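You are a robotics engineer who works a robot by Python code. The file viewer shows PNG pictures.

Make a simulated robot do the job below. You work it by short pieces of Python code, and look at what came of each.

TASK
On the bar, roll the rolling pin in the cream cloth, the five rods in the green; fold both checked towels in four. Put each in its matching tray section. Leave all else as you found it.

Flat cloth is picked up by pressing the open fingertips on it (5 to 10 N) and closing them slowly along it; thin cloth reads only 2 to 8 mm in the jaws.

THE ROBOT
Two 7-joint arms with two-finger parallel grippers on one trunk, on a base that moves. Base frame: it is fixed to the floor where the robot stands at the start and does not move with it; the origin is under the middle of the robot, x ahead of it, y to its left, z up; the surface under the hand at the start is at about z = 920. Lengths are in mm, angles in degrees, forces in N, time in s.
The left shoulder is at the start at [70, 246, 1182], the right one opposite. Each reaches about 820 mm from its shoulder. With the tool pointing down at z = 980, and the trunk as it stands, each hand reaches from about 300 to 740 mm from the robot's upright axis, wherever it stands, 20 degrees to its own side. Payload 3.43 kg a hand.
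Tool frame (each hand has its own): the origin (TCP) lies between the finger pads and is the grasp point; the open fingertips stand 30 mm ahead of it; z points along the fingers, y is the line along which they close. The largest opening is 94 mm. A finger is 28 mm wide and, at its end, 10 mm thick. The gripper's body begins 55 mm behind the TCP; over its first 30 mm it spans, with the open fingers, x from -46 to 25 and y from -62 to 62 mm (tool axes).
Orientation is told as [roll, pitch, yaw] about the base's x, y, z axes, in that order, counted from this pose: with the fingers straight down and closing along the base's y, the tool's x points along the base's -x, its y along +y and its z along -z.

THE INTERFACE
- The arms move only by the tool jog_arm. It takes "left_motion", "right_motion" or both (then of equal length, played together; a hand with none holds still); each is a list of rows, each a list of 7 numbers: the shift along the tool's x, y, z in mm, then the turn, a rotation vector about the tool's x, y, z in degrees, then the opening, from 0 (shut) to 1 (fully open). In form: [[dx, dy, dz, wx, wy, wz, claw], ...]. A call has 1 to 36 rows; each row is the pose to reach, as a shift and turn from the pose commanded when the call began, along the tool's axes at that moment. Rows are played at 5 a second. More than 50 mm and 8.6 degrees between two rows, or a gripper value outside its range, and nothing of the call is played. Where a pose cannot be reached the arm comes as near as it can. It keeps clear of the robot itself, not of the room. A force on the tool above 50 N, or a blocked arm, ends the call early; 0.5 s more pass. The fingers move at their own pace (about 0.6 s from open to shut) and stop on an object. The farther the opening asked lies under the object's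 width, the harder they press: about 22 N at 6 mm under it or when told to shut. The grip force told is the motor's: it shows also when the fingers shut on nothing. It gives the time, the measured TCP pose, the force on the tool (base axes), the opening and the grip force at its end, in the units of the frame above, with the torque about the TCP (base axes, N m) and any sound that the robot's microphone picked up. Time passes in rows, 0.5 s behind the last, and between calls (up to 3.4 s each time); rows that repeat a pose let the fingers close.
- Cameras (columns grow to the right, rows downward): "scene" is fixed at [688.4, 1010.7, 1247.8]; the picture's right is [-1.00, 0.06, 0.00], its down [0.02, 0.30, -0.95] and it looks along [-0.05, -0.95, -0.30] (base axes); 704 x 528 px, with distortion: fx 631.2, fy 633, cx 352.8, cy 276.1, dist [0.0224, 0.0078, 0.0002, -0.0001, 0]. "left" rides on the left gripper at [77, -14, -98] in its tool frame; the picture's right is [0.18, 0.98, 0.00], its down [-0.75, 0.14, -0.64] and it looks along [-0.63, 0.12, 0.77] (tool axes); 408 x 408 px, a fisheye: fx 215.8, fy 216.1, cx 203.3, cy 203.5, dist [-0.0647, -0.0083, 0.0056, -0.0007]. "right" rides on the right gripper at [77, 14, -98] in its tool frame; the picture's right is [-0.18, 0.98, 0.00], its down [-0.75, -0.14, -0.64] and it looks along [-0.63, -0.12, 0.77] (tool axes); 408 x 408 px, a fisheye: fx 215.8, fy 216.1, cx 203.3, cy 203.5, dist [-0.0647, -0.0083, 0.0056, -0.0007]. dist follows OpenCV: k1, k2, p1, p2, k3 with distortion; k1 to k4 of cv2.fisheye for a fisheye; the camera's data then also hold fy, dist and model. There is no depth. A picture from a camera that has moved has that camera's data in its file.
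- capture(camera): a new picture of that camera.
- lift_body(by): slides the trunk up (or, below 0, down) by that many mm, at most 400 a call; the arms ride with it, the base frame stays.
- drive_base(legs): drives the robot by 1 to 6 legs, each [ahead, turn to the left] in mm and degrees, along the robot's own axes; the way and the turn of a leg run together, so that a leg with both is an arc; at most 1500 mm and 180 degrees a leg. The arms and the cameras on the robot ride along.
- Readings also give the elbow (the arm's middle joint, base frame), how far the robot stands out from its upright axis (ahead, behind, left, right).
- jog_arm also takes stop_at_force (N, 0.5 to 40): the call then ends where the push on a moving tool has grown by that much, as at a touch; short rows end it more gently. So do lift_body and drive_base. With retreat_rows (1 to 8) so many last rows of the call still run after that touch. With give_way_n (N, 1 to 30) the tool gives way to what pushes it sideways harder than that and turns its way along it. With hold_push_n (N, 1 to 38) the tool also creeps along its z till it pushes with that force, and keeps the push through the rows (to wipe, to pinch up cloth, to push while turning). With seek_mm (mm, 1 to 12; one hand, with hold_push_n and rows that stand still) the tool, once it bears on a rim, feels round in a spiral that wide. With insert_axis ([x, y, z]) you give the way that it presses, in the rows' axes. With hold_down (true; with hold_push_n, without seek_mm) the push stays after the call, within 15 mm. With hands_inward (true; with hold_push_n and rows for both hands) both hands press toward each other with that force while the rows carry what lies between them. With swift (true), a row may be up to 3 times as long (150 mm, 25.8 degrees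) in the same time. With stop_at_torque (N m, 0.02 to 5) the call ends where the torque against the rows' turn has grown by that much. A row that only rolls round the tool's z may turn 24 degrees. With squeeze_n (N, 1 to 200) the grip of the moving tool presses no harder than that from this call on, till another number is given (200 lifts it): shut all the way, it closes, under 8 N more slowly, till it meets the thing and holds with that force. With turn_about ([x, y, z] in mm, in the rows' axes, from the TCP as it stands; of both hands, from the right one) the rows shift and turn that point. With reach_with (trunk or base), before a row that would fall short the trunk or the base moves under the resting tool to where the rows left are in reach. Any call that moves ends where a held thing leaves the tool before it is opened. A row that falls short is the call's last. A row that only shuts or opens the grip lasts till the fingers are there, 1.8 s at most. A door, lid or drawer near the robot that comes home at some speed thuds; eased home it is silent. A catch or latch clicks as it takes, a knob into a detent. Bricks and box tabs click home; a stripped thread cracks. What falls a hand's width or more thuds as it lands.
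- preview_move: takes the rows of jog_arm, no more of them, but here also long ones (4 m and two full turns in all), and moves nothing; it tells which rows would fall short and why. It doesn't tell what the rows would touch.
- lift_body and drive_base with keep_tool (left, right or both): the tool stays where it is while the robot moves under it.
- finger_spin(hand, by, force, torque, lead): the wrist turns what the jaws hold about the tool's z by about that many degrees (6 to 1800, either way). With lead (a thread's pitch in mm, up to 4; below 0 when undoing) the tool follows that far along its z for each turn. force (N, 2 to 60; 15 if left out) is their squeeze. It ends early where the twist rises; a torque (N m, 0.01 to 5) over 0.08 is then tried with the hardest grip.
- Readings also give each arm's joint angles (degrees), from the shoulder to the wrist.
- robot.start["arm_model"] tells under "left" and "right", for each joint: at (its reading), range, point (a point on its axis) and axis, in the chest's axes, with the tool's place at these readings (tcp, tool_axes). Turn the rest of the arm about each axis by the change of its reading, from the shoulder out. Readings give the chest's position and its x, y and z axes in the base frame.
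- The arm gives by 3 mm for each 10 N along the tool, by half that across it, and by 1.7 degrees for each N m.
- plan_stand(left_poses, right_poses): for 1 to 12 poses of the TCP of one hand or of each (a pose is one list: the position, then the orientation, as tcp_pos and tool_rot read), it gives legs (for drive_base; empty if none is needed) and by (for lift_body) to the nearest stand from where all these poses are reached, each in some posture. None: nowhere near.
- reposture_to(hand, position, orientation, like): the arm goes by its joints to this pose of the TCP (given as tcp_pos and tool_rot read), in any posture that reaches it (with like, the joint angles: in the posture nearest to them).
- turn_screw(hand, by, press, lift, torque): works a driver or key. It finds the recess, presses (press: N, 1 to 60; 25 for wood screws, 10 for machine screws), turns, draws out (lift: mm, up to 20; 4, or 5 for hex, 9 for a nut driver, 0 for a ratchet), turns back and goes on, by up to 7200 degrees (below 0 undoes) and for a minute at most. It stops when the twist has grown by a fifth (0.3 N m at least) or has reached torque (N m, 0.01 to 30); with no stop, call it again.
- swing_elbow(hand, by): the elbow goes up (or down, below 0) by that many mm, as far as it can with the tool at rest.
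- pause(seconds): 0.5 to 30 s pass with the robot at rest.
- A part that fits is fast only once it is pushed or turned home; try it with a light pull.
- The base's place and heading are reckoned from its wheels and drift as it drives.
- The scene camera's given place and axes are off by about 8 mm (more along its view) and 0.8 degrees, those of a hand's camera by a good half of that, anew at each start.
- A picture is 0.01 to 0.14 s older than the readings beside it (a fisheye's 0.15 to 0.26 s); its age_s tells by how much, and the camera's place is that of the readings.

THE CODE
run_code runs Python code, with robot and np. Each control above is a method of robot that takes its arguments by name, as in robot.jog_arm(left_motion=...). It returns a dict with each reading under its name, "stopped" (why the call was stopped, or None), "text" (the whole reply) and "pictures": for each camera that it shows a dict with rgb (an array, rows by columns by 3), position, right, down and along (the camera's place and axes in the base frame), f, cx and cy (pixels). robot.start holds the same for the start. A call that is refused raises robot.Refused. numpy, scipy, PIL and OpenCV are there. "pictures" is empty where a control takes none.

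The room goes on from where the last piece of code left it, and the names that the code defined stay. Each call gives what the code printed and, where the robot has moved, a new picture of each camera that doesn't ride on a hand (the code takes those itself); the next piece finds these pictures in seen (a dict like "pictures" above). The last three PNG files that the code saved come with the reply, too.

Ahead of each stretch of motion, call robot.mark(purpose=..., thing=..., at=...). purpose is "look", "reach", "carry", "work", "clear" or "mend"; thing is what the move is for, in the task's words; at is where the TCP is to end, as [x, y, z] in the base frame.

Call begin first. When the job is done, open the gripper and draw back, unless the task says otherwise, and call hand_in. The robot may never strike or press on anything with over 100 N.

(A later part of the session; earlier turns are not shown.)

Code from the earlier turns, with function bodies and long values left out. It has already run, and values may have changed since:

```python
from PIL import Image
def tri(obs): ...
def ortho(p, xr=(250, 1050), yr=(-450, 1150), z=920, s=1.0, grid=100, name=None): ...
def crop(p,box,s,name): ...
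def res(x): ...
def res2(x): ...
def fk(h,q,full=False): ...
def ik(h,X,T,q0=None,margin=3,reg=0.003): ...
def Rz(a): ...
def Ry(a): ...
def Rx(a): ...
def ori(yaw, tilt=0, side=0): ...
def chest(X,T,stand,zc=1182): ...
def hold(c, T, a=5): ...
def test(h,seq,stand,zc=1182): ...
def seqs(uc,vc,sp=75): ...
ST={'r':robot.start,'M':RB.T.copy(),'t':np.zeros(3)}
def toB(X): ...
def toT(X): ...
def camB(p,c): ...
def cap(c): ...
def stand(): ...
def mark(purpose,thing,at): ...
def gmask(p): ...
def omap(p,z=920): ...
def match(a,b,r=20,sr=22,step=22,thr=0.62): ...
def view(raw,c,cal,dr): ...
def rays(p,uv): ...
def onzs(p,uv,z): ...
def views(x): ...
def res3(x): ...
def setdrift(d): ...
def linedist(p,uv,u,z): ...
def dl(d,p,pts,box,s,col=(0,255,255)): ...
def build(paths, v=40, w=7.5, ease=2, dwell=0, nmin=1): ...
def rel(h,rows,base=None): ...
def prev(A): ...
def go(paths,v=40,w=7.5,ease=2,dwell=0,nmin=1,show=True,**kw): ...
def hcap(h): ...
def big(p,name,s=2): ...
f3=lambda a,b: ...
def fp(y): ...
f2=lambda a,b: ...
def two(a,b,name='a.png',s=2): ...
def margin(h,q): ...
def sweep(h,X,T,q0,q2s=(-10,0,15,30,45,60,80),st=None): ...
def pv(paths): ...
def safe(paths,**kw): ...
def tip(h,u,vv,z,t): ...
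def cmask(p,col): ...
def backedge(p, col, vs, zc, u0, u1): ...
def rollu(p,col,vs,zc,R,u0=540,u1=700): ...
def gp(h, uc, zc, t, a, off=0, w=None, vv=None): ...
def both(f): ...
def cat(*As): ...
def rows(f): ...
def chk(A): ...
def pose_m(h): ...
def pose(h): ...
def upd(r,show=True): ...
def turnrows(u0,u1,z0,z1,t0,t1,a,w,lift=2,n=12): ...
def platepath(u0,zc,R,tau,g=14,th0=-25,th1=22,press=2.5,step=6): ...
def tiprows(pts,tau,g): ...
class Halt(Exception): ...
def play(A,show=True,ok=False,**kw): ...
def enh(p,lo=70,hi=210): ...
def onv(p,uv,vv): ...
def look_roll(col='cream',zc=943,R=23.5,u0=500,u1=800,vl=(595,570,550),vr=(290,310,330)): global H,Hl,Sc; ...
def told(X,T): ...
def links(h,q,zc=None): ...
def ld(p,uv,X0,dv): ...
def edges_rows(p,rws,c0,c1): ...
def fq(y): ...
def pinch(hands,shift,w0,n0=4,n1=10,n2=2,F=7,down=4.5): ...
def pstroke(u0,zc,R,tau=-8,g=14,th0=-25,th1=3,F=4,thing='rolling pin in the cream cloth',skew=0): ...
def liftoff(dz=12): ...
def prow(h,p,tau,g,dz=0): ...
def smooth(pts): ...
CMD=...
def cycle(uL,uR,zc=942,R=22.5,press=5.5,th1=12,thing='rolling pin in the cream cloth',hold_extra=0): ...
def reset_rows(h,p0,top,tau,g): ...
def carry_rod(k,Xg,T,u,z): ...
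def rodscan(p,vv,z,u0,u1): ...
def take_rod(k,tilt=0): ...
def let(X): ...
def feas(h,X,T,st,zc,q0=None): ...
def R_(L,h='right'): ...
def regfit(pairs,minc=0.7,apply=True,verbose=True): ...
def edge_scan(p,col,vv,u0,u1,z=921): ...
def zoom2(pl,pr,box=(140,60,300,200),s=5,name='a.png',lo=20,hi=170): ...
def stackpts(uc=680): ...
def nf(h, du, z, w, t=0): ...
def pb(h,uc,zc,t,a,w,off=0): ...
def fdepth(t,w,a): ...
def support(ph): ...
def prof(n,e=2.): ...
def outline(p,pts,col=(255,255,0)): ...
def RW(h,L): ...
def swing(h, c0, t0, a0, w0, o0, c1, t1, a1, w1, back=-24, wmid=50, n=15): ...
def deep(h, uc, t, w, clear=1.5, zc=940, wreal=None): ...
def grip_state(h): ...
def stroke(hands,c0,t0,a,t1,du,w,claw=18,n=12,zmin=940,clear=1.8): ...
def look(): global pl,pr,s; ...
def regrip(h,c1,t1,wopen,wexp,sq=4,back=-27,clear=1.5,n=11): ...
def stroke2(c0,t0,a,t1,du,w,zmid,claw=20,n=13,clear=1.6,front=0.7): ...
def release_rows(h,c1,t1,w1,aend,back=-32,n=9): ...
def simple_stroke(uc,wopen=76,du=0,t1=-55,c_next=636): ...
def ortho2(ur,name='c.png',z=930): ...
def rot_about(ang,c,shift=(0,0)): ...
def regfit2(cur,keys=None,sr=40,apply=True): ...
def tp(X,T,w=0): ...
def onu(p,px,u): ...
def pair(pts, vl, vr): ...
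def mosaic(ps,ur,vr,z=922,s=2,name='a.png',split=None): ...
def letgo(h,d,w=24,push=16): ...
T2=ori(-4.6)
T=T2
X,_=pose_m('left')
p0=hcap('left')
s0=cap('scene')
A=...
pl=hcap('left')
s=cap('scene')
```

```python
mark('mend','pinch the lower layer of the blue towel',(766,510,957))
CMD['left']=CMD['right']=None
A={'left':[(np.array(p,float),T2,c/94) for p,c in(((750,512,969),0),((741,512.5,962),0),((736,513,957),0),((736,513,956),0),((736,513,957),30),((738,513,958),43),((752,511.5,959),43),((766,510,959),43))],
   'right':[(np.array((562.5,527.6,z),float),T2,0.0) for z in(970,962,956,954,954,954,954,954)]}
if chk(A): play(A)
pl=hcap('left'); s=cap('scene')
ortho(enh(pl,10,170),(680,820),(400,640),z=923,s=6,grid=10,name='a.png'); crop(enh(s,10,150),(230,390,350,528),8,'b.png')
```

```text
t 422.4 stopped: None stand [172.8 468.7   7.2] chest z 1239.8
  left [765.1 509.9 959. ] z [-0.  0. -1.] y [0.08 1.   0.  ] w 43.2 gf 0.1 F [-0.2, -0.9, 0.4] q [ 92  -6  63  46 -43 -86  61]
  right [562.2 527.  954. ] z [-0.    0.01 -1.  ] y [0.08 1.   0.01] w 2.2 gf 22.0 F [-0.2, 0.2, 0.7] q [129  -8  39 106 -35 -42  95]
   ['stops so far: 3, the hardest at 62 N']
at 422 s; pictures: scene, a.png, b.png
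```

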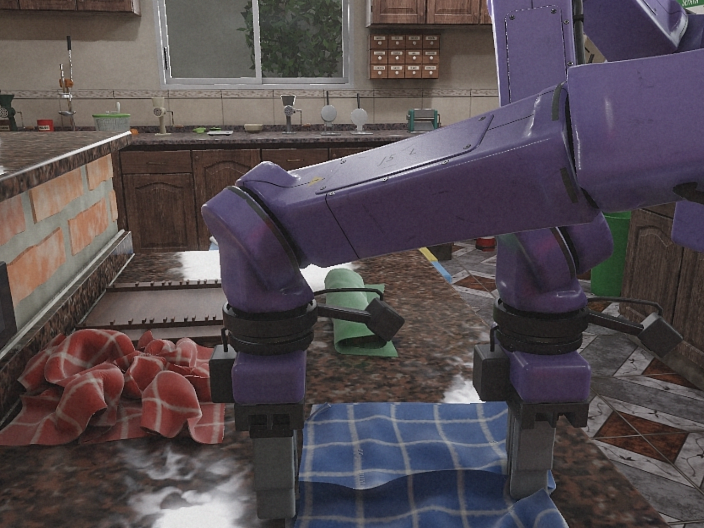

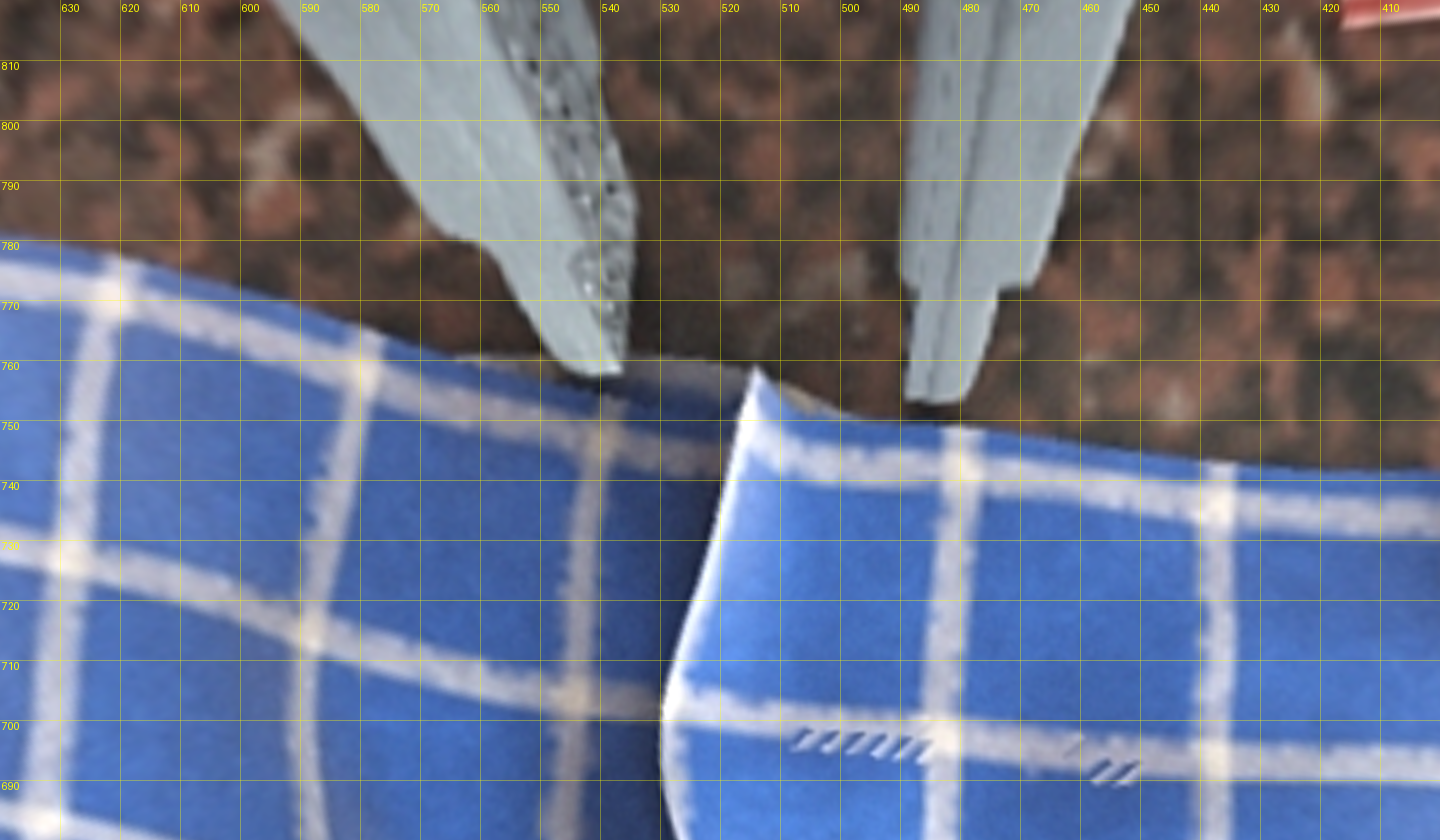

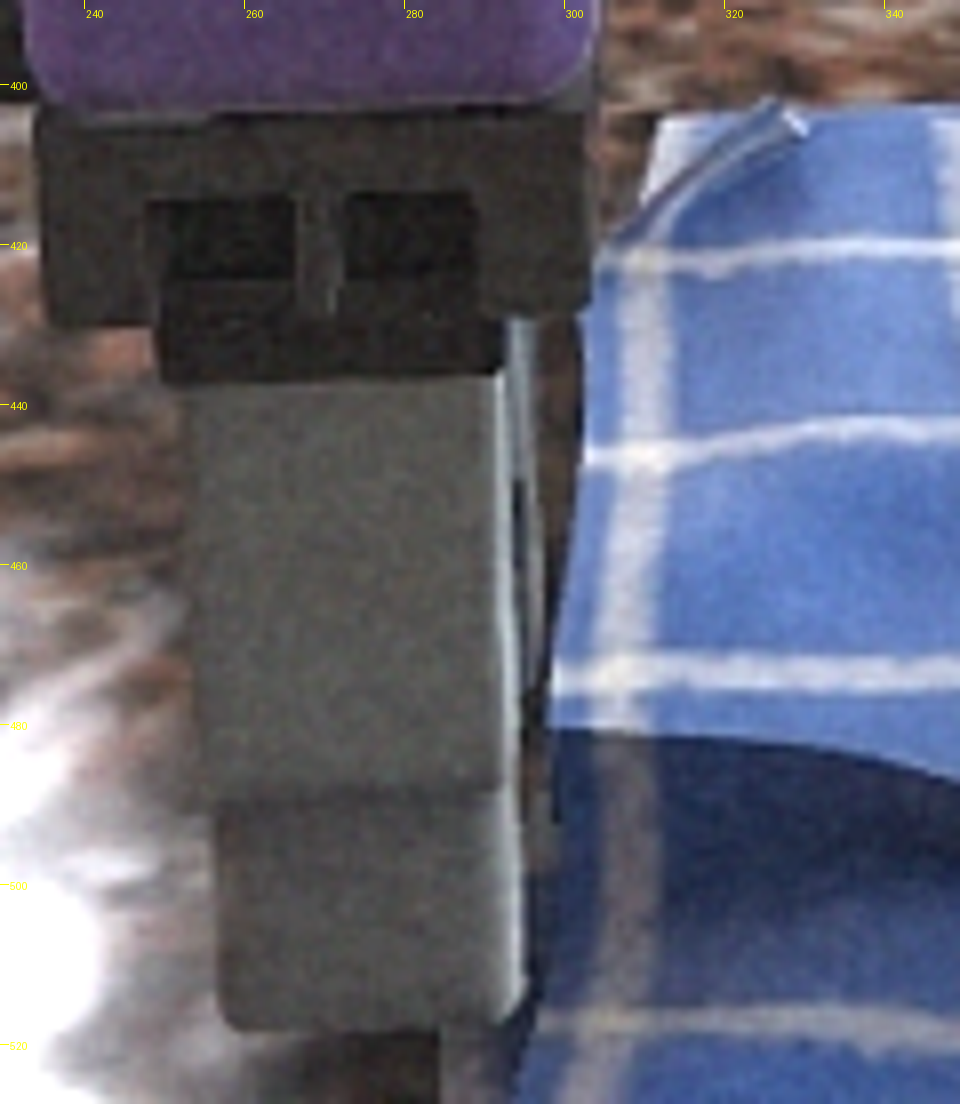

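```python
CMD['left']=CMD['right']=None
mark('reach','left edge of the blue towel',(748,665,1000))
A0={'left':[(np.array(p,float),T2,43/94) for p in((766,510,964),(766,512,978),(765,520,992))],
    'right':[(np.array(p,float),T2,c/94) for p,c in(((562,527,955),20),((562,527,960),36),((562,529,978),36))]}
play(A0,show=False)
P={'left':[((758,590,1012),T2,36),((748,664,1000),T2,34)],'right':[((565,590,1012),T2,36),((572,684,1000),T2,34)]}
safe(P,v=36,ease=1)
pl=hcap('left');pr=hcap('right'); mosaic([enh(pl,10,170),enh(pr,10,170)],(520,810),(480,850),z=924,s=2.6)
```

```text
['stops so far: 3, the hardest at 62 N']
t 425.7 stopped: None stand [172.8 468.7   7.2] chest z 1240.5
  left [748.1 664.8 999.8] z [-0.01  0.   -1.  ] y [0.08 1.   0.  ] w 33.2 gf 0.0 F [0.0, -1.4, -0.2] q [101  22  64  72 -47 -87  58]
  right [571.  684.5 999.7] z [ 0.  0. -1.] y [0.08 1.   0.  ] w 33.2 gf 0.2 F [-0.3, -0.4, 0.1] q [114 -21  55  71 -30 -72 106]
   ['stops so far: 3, the hardest at 62 N']
at 426 s; pictures: scene, a.png
```

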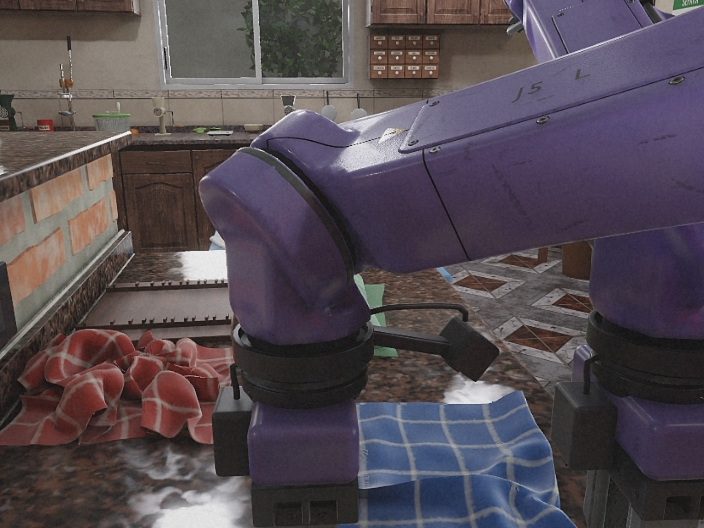

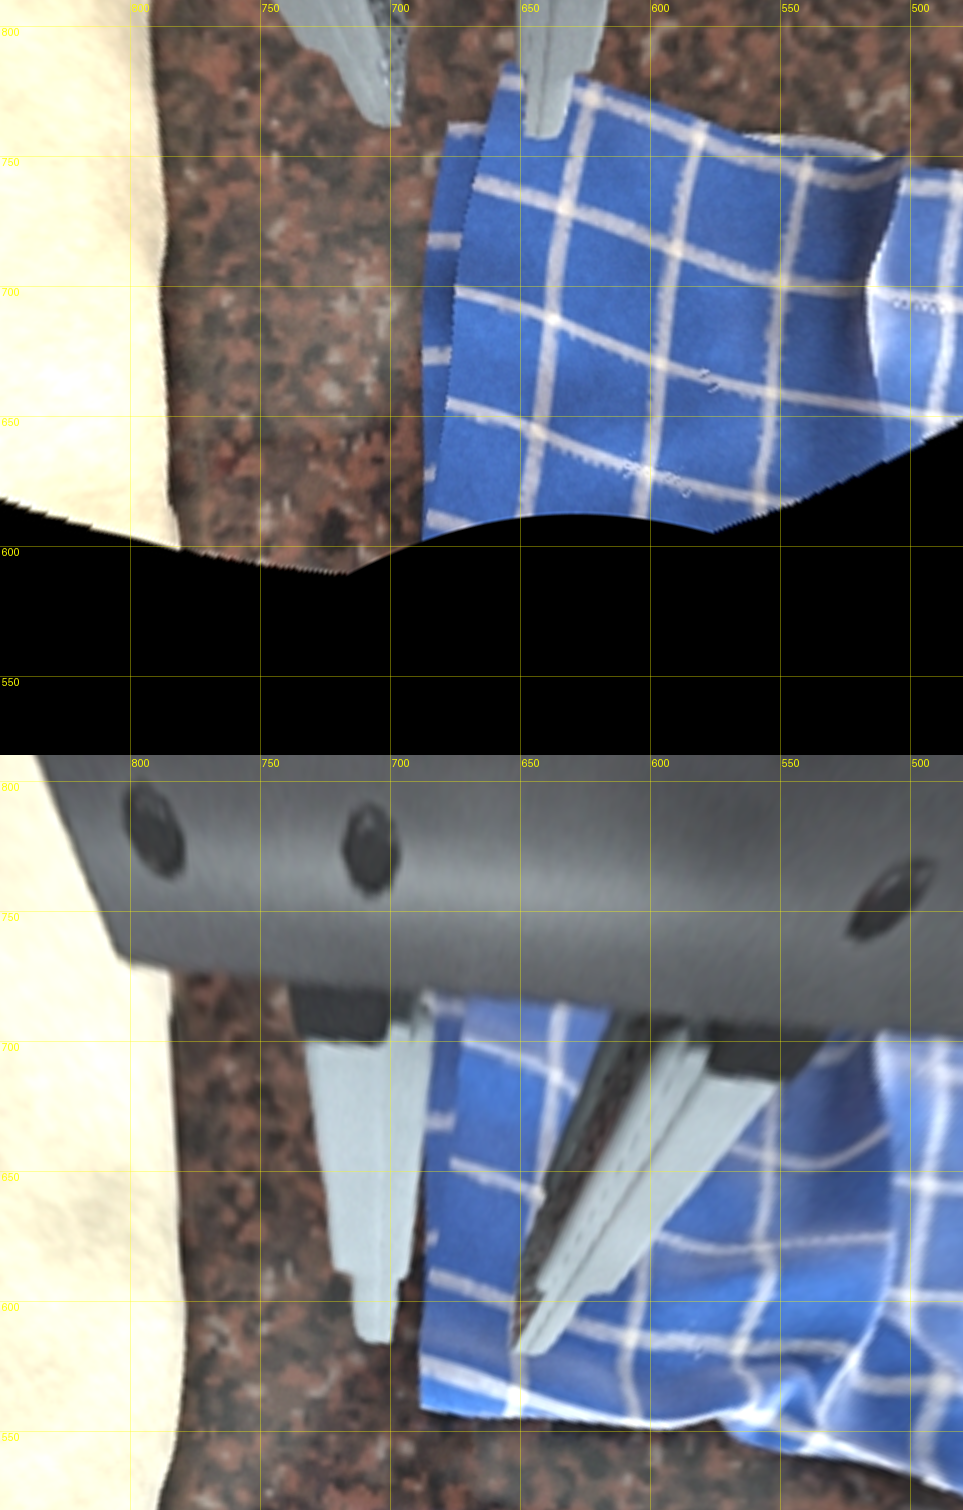

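```python
TF=ori(-9);TN=ori(-2)
mark('reach','left edge of the blue towel',(748,661,952))
safe({'left':[((748,661,958),TF,30)],'right':[((574,669,958),TN,30)]},v=18,ease=1,show=False)
p0=hcap('left');p1=hcap('right')
mark('work','pinch the blue towel',(746,648,952))
pinch(('left','right'),{'left':-13.5*TF[:,1],'right':-13.5*TN[:,1]},30,n0=3,n1=6,n2=3,down=5.5)
pl=hcap('left');pr=hcap('right'); two(pl,pr); two(p0,p1,'b.png')
```

```text
['stops so far: 3, the hardest at 62 N']
t 429.7 stopped: None stand [172.8 468.7   7.2] chest z 1241.3
  left [746.5 646.2 954.7] z [ 0.  0. -1.] y [0.15 0.99 0.  ] w 6.0 gf 9.0 F [0.9, -0.8, 8.2] q [ 96  19  63  69 -52 -81  53]
  right [573.2 655.7 952.6] z [ 0. -0. -1.] y [0.04 1.   0.  ] w 9.0 gf 21.7 F [-0.1, 1.8, 6.6] q [108 -16  54  76 -40 -68 106]
   ['stops so far: 3, the hardest at 62 N']
at 430 s; pictures: scene, a.png, b.png
```

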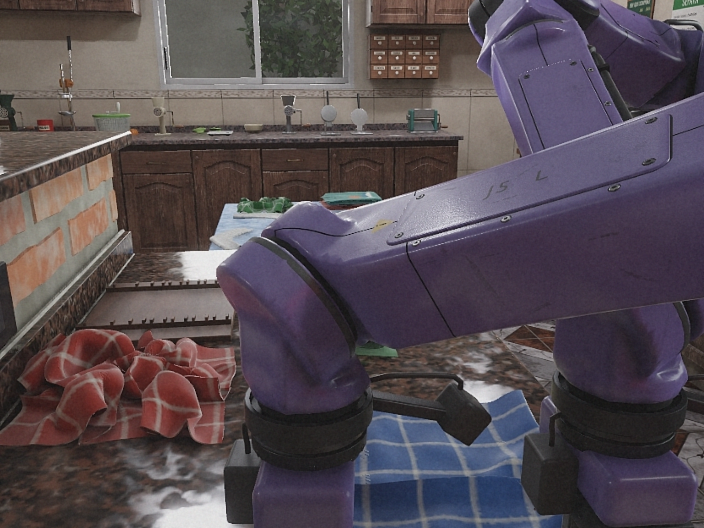

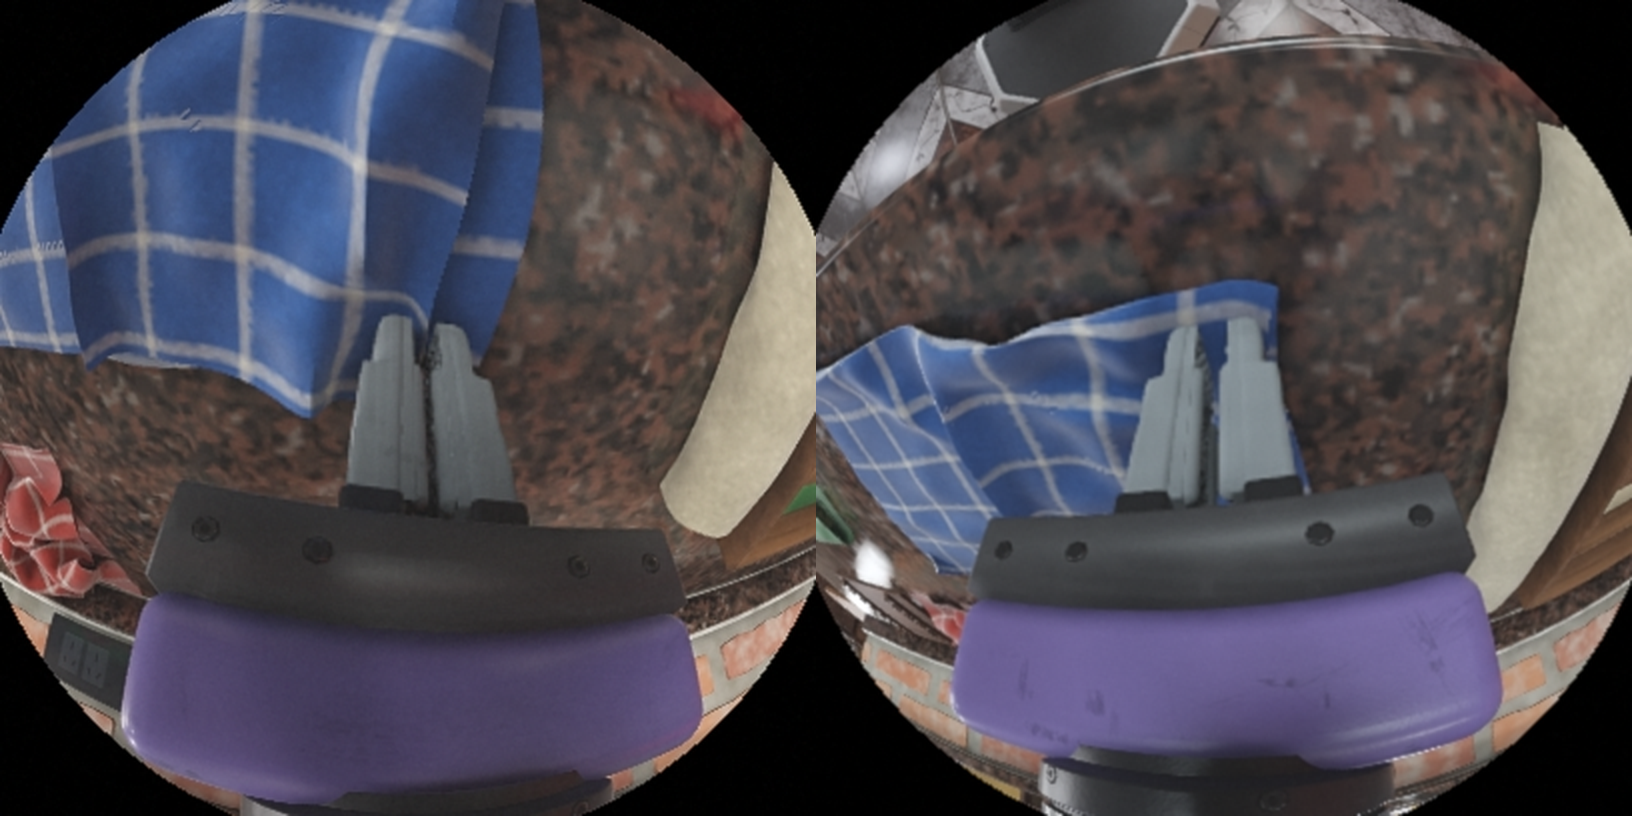

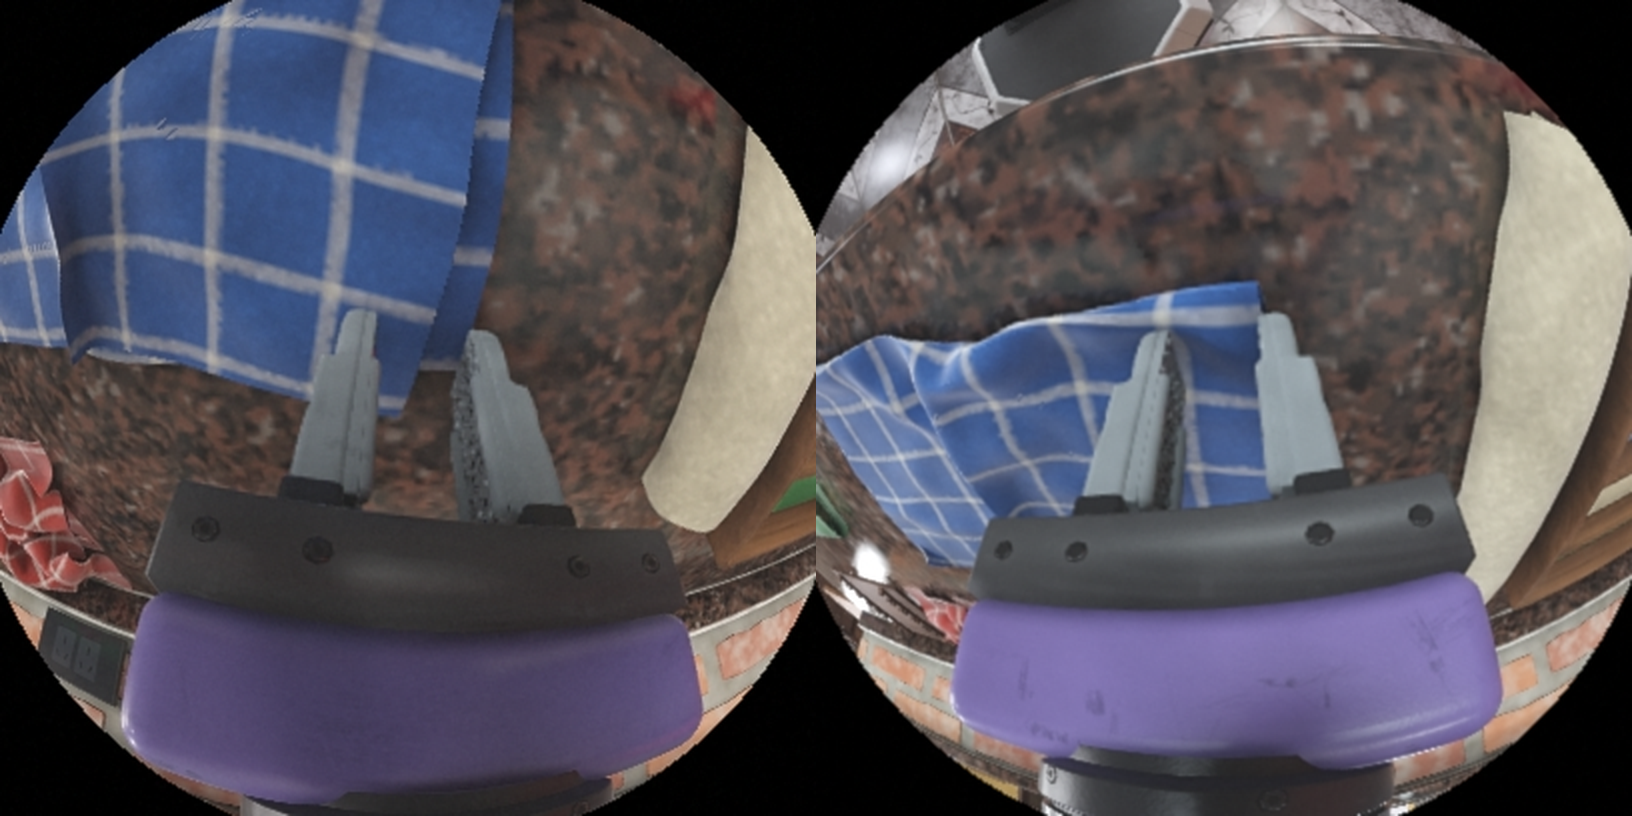

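```python
CMD['left']=CMD['right']=None
mark('work','fold the blue towel in four',(746,650,977))
A={'left':[(np.array((746.5,v_,z),float),TF,0.0) for v_,z in((646.2,955),(647,962),(648,971),(650,977),(650,977))],'right':[(np.array((573.2,v_,z),float),TN,0.0) for v_,z in((655.7,953),(656,961),(657,970),(658,977),(658,977))]}
play(A)
pl=hcap('left');pr=hcap('right'); two(enh(pl,10,170),enh(pr,10,170))
```

```text
t 431.0 stopped: None stand [172.8 468.7   7.3] chest z 1241.2
  left [747.  651.4 972.6] z [-0.01  0.   -1.  ] y [0.16 0.99 0.  ] w 1.8 gf 22.0 F [0.2, -0.9, -0.1] q [ 98  20  63  70 -49 -83  53]
  right [574.6 658.2 973.4] z [-0.01  0.   -1.  ] y [0.03 1.   0.  ] w 2.0 gf 7.0 F [-0.2, -0.2, -0.2] q [110 -16  56  77 -38 -70 105]
   ['stops so far: 3, the hardest at 62 N']
at 431 s; pictures: scene, a.png
```

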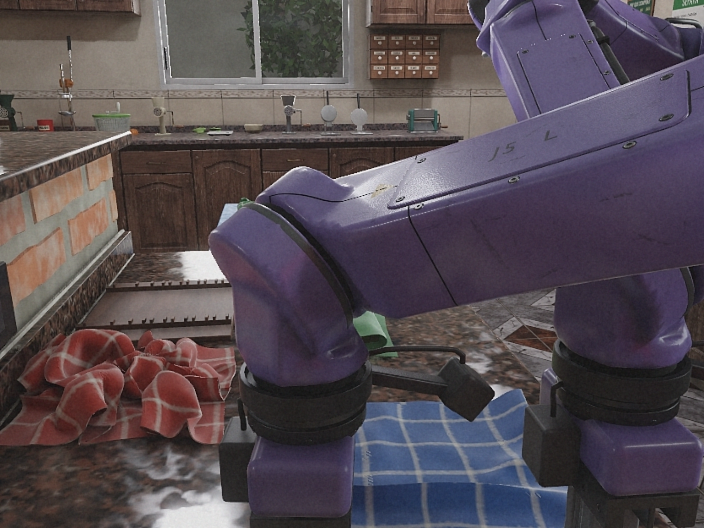

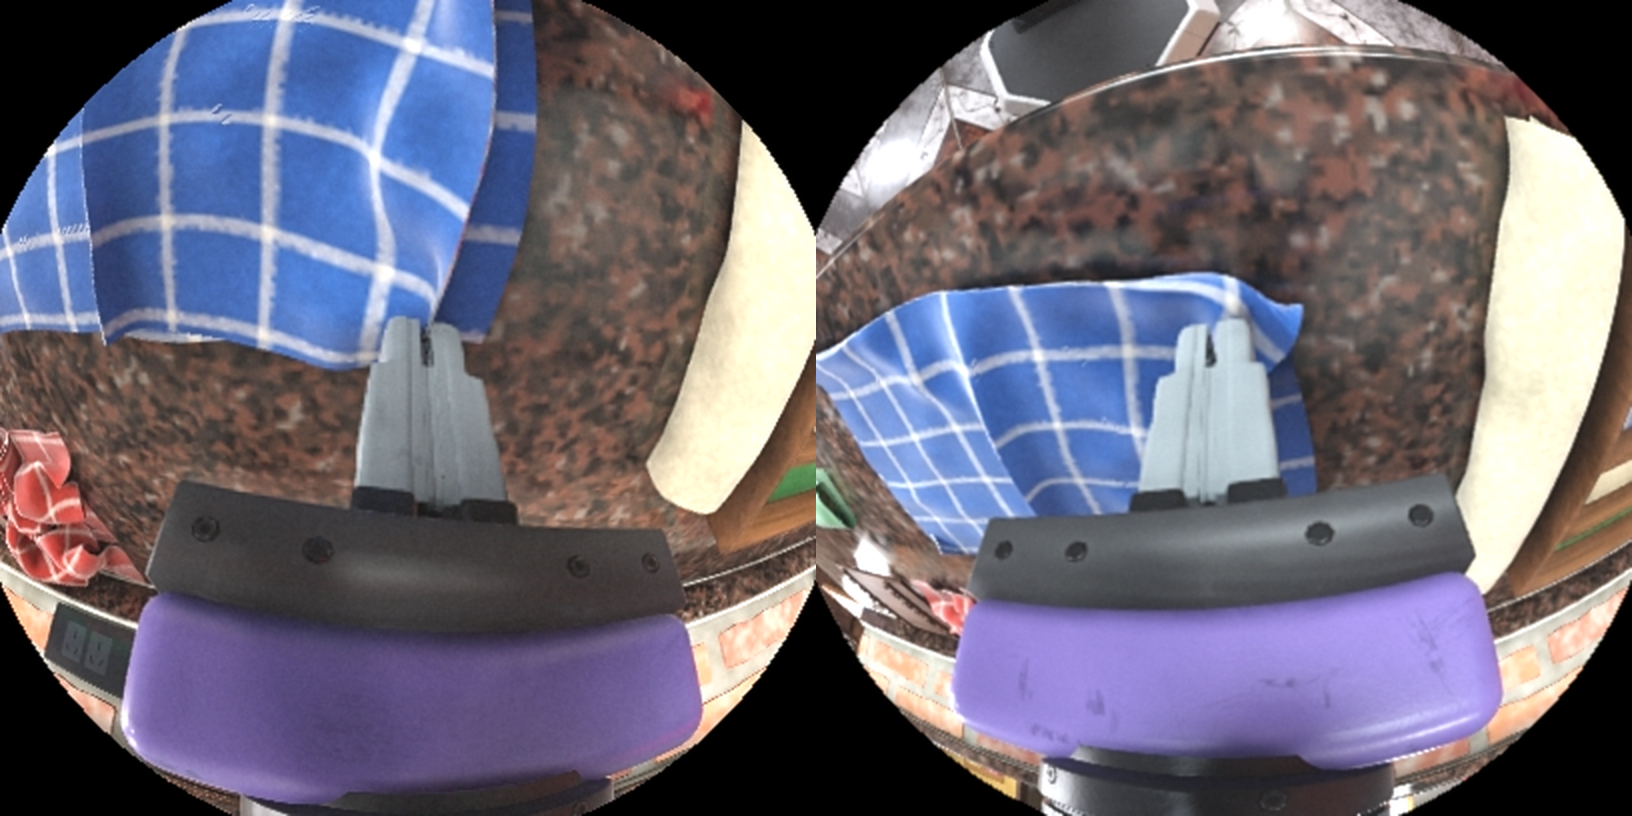

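```python
import inspect
print(pose('left'),pose('right'),stand())
```

```text
(array([746.98, 651.42, 972.6 ]), array([[-0.99,  0.16, -0.01],
       [ 0.16,  0.99,  0.  ],
       [ 0.01,  0.  , -1.  ]])) (array([574.61, 658.16, 973.4 ]), array([[-1.  ,  0.03, -0.01],
       [ 0.03,  1.  ,  0.  ],
       [ 0.01,  0.  , -1.  ]])) (np.float64(172.7998427053152), np.float64(468.7327762822281), np.float64(7.333433434504046))
at 431 s; pictures: none, as the robot has not moved
```

```python
pl=hcap('left');pr=hcap('right');ps=cap('scene')
two(pl,pr,'a.png')
mosaic([pl,pr],(500,850),(300,860),z=923,s=2,name='b.png')
Image.fromarray(ps['rgb']).resize((1408,1056),Image.LANCZOS).save('c.png')
print(ST['r']['text'])
```

```text
time_s: 431.0
left_tcp_pos: [677.7, 702.0, 972.6]
left_tool_rot: [0.0, 0.3, -5.1]
left_ft_force: [0.2, -0.9, -0.1]
left_ft_torque: [0.11, 0.08, -0.03]
left_grip_width: 1.8
left_finger_force: 22.0
left_joint angles: [98.4, 19.5, 62.7, 70.3, -49.3, -83.4, 53.2]
left_elbow: [400.0, 857.0, 1269.0]
right_tcp_pos: [505.3, 695.9, 973.4]
right_tool_rot: [0.1, 0.3, 2.5]
right_ft_force: [-0.2, -0.2, -0.2]
right_ft_torque: [0.01, -0.02, -0.03]
right_grip_width: 2.0
right_finger_force: 7.0
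right_joint angles: [110.4, -15.7, 55.9, 76.7, -37.8, -69.7, 105.3]
right_elbow: [474.0, 400.0, 1320.0]
left joints allow a turn about the tool's z of: [240.0, -160.0]
right joints allow a turn about the tool's z of: [50.0, -300.0]
trunk travel left (down, up): [-821.0, 19.0]
robot x, y, heading: [118.7, 477.1, 11.6]
stands out: [650.0, 270.0, 400.0, 310.0]
chest position: [121.3, 475.1, 1241.2]
chest axes: [[0.9794, 0.202, -0.0005], [-0.202, 0.9794, -0.0002], [0.0004, 0.0003, 1.0]]
stops so far: 3, the hardest at 62 N
at 431 s; pictures: a.png, b.png, c.png
```

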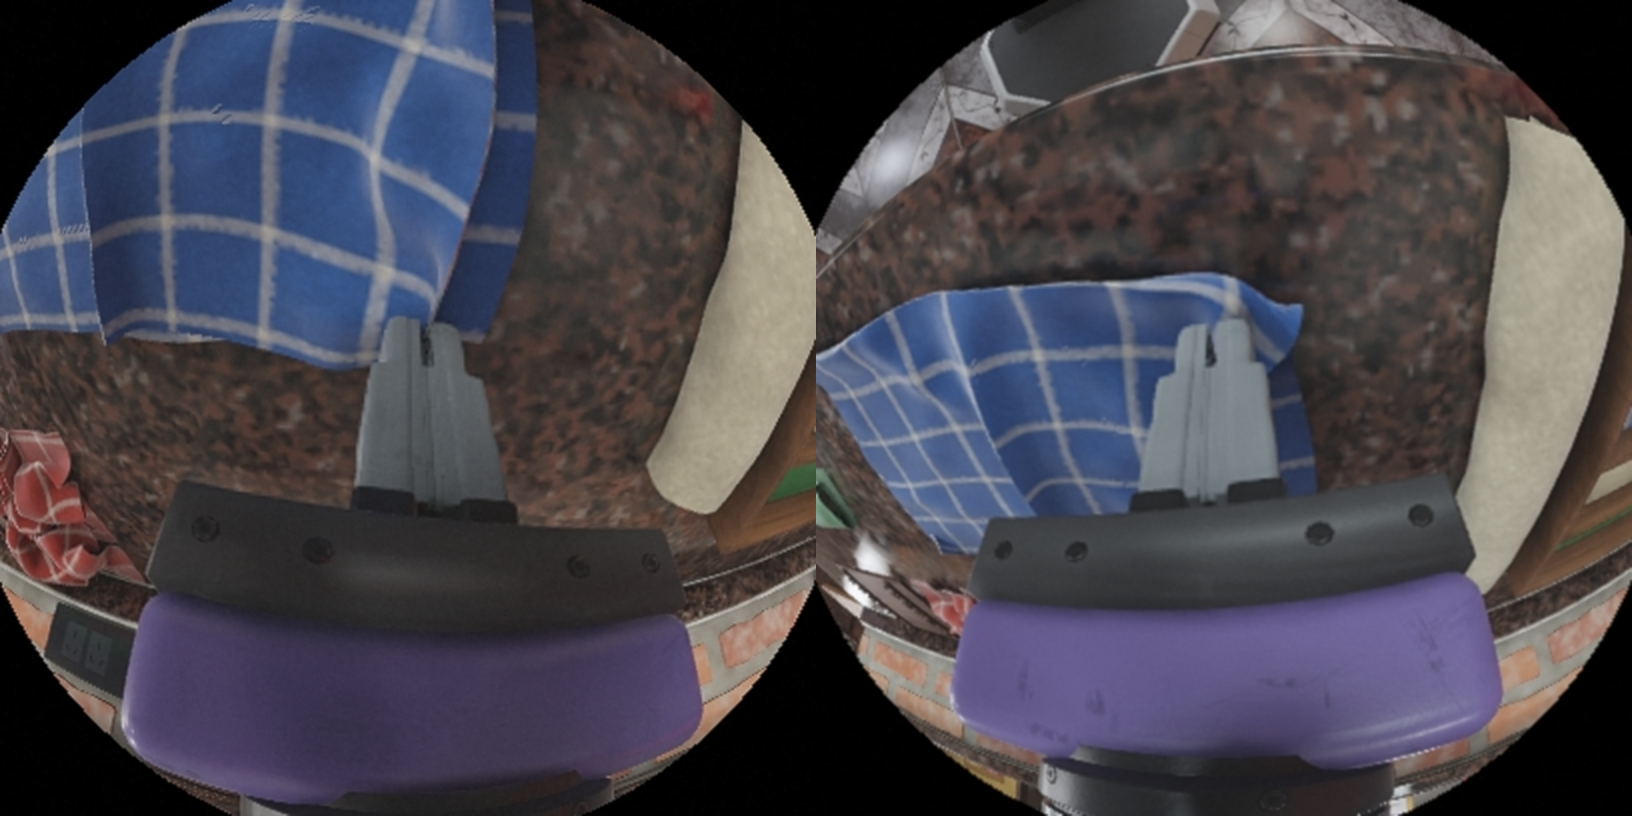

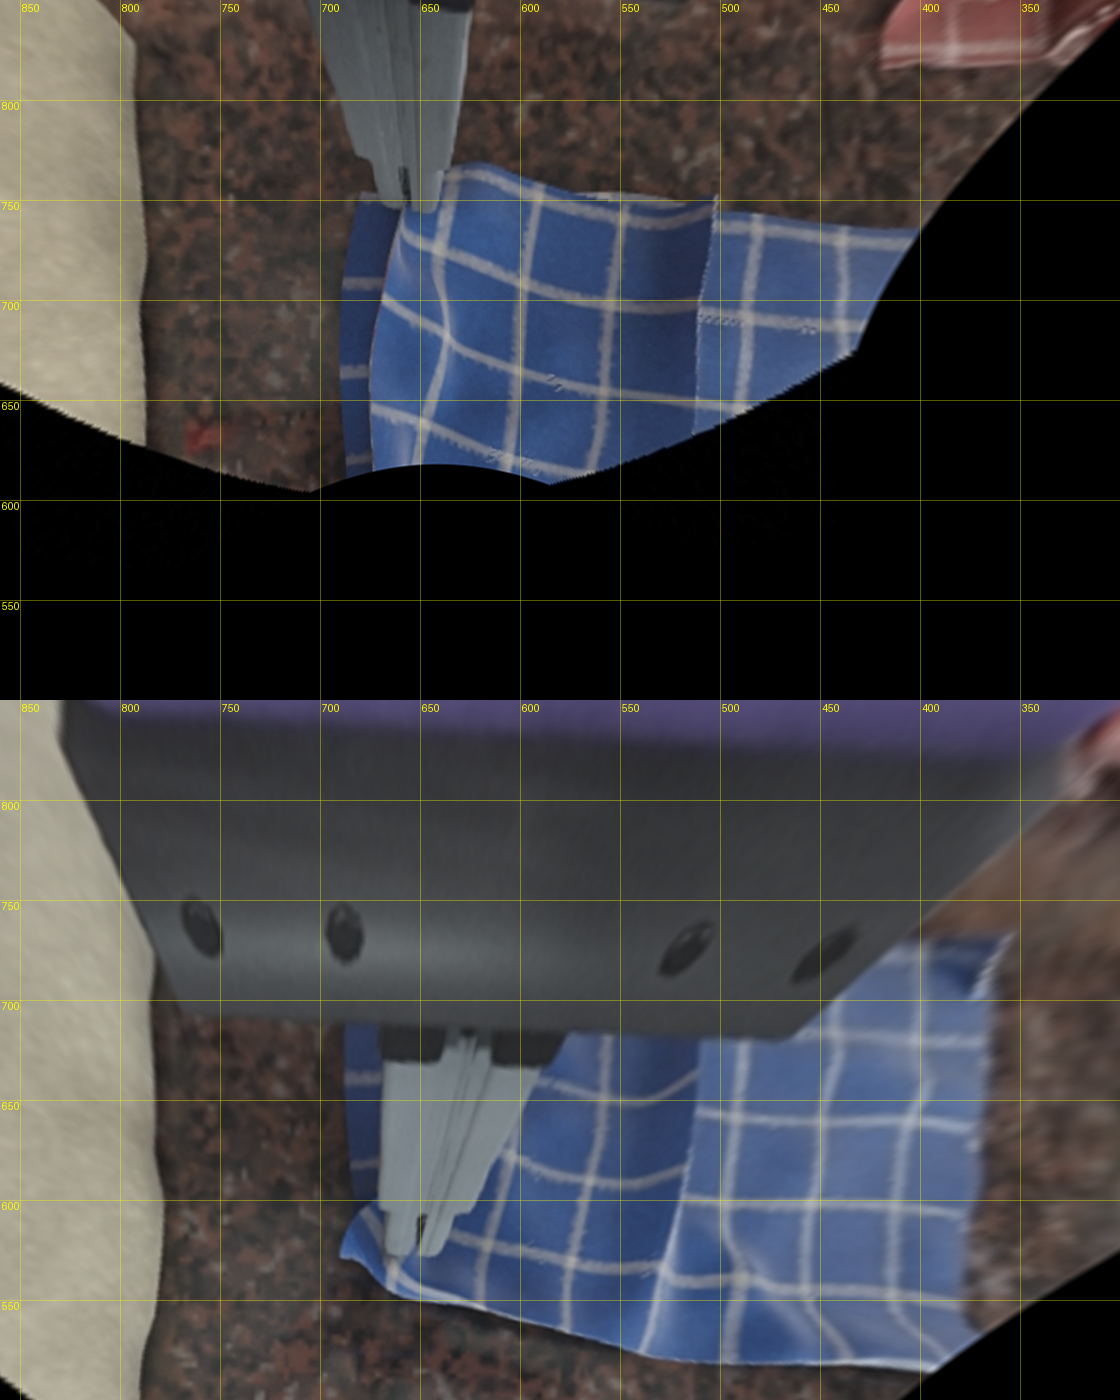

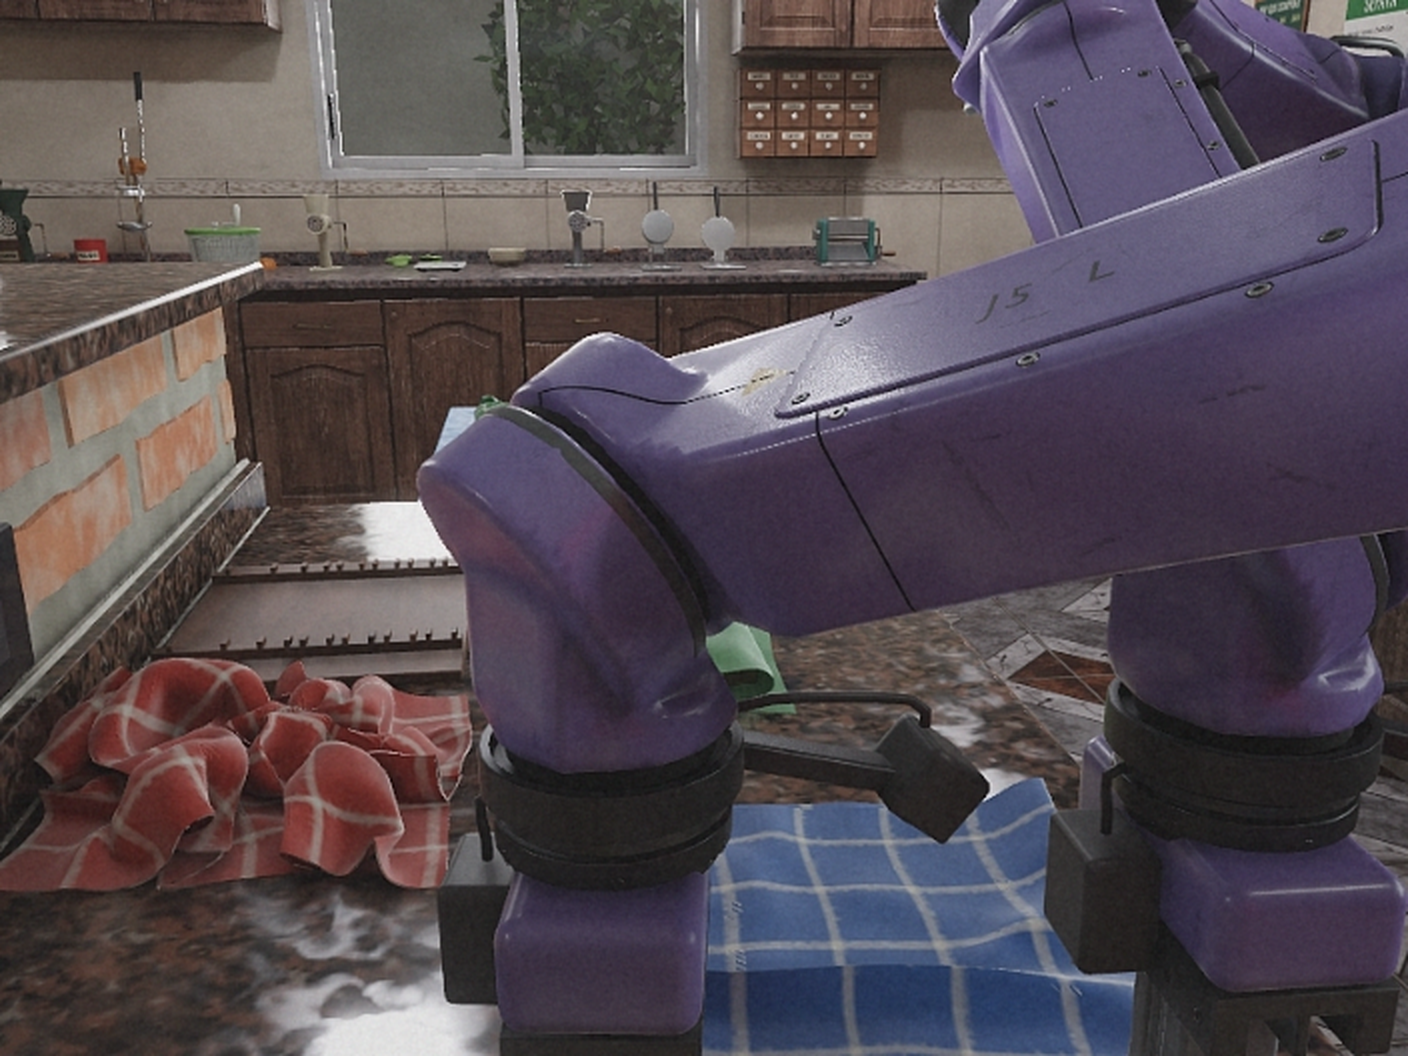

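```python
CMD['left']=None;CMD['right']=None
mark('mend','blue checked towel',(734,658,958))
TF=ori(-9,0,0);TN=ori(-2,-5)
A=build({'left':[((734,659,958.5),TF,0)],'right':[((561,660,971),TN,0)]},v=12,ease=1)
A['left']+=[(np.array([734,659,958.5]),TF,18/94),(np.array([734,658,958.5]),TF,36/94),(np.array([734,658,958.5]),TF,36/94)]
A['right']+=[A['right'][-1]]*3
if chk(A):
    r=play(A,show=False); print(r['left_ft_force'],r['left_ft_torque'],r['left_grip_width'],r['right_grip_width'])
    pl=hcap('left');pr=hcap('right')
    two(pl,pr,'a.png')
    ortho(pl,(640,800),(560,740),z=922,s=6,grid=20,name='b.png')
    print(pose_m('left'))
```

```text
['stops so far: 3, the hardest at 62 N']
[-0.5, -1.0, 0.4] [0.13, -0.05, 0.0] 35.8 2.0
(array([733.71, 657.73, 958.7 ]), array([[-0.99,  0.15,  0.  ],
       [ 0.15,  0.99,  0.  ],
       [-0.  ,  0.  , -1.  ]]))
at 433 s; pictures: scene, a.png, b.png
```

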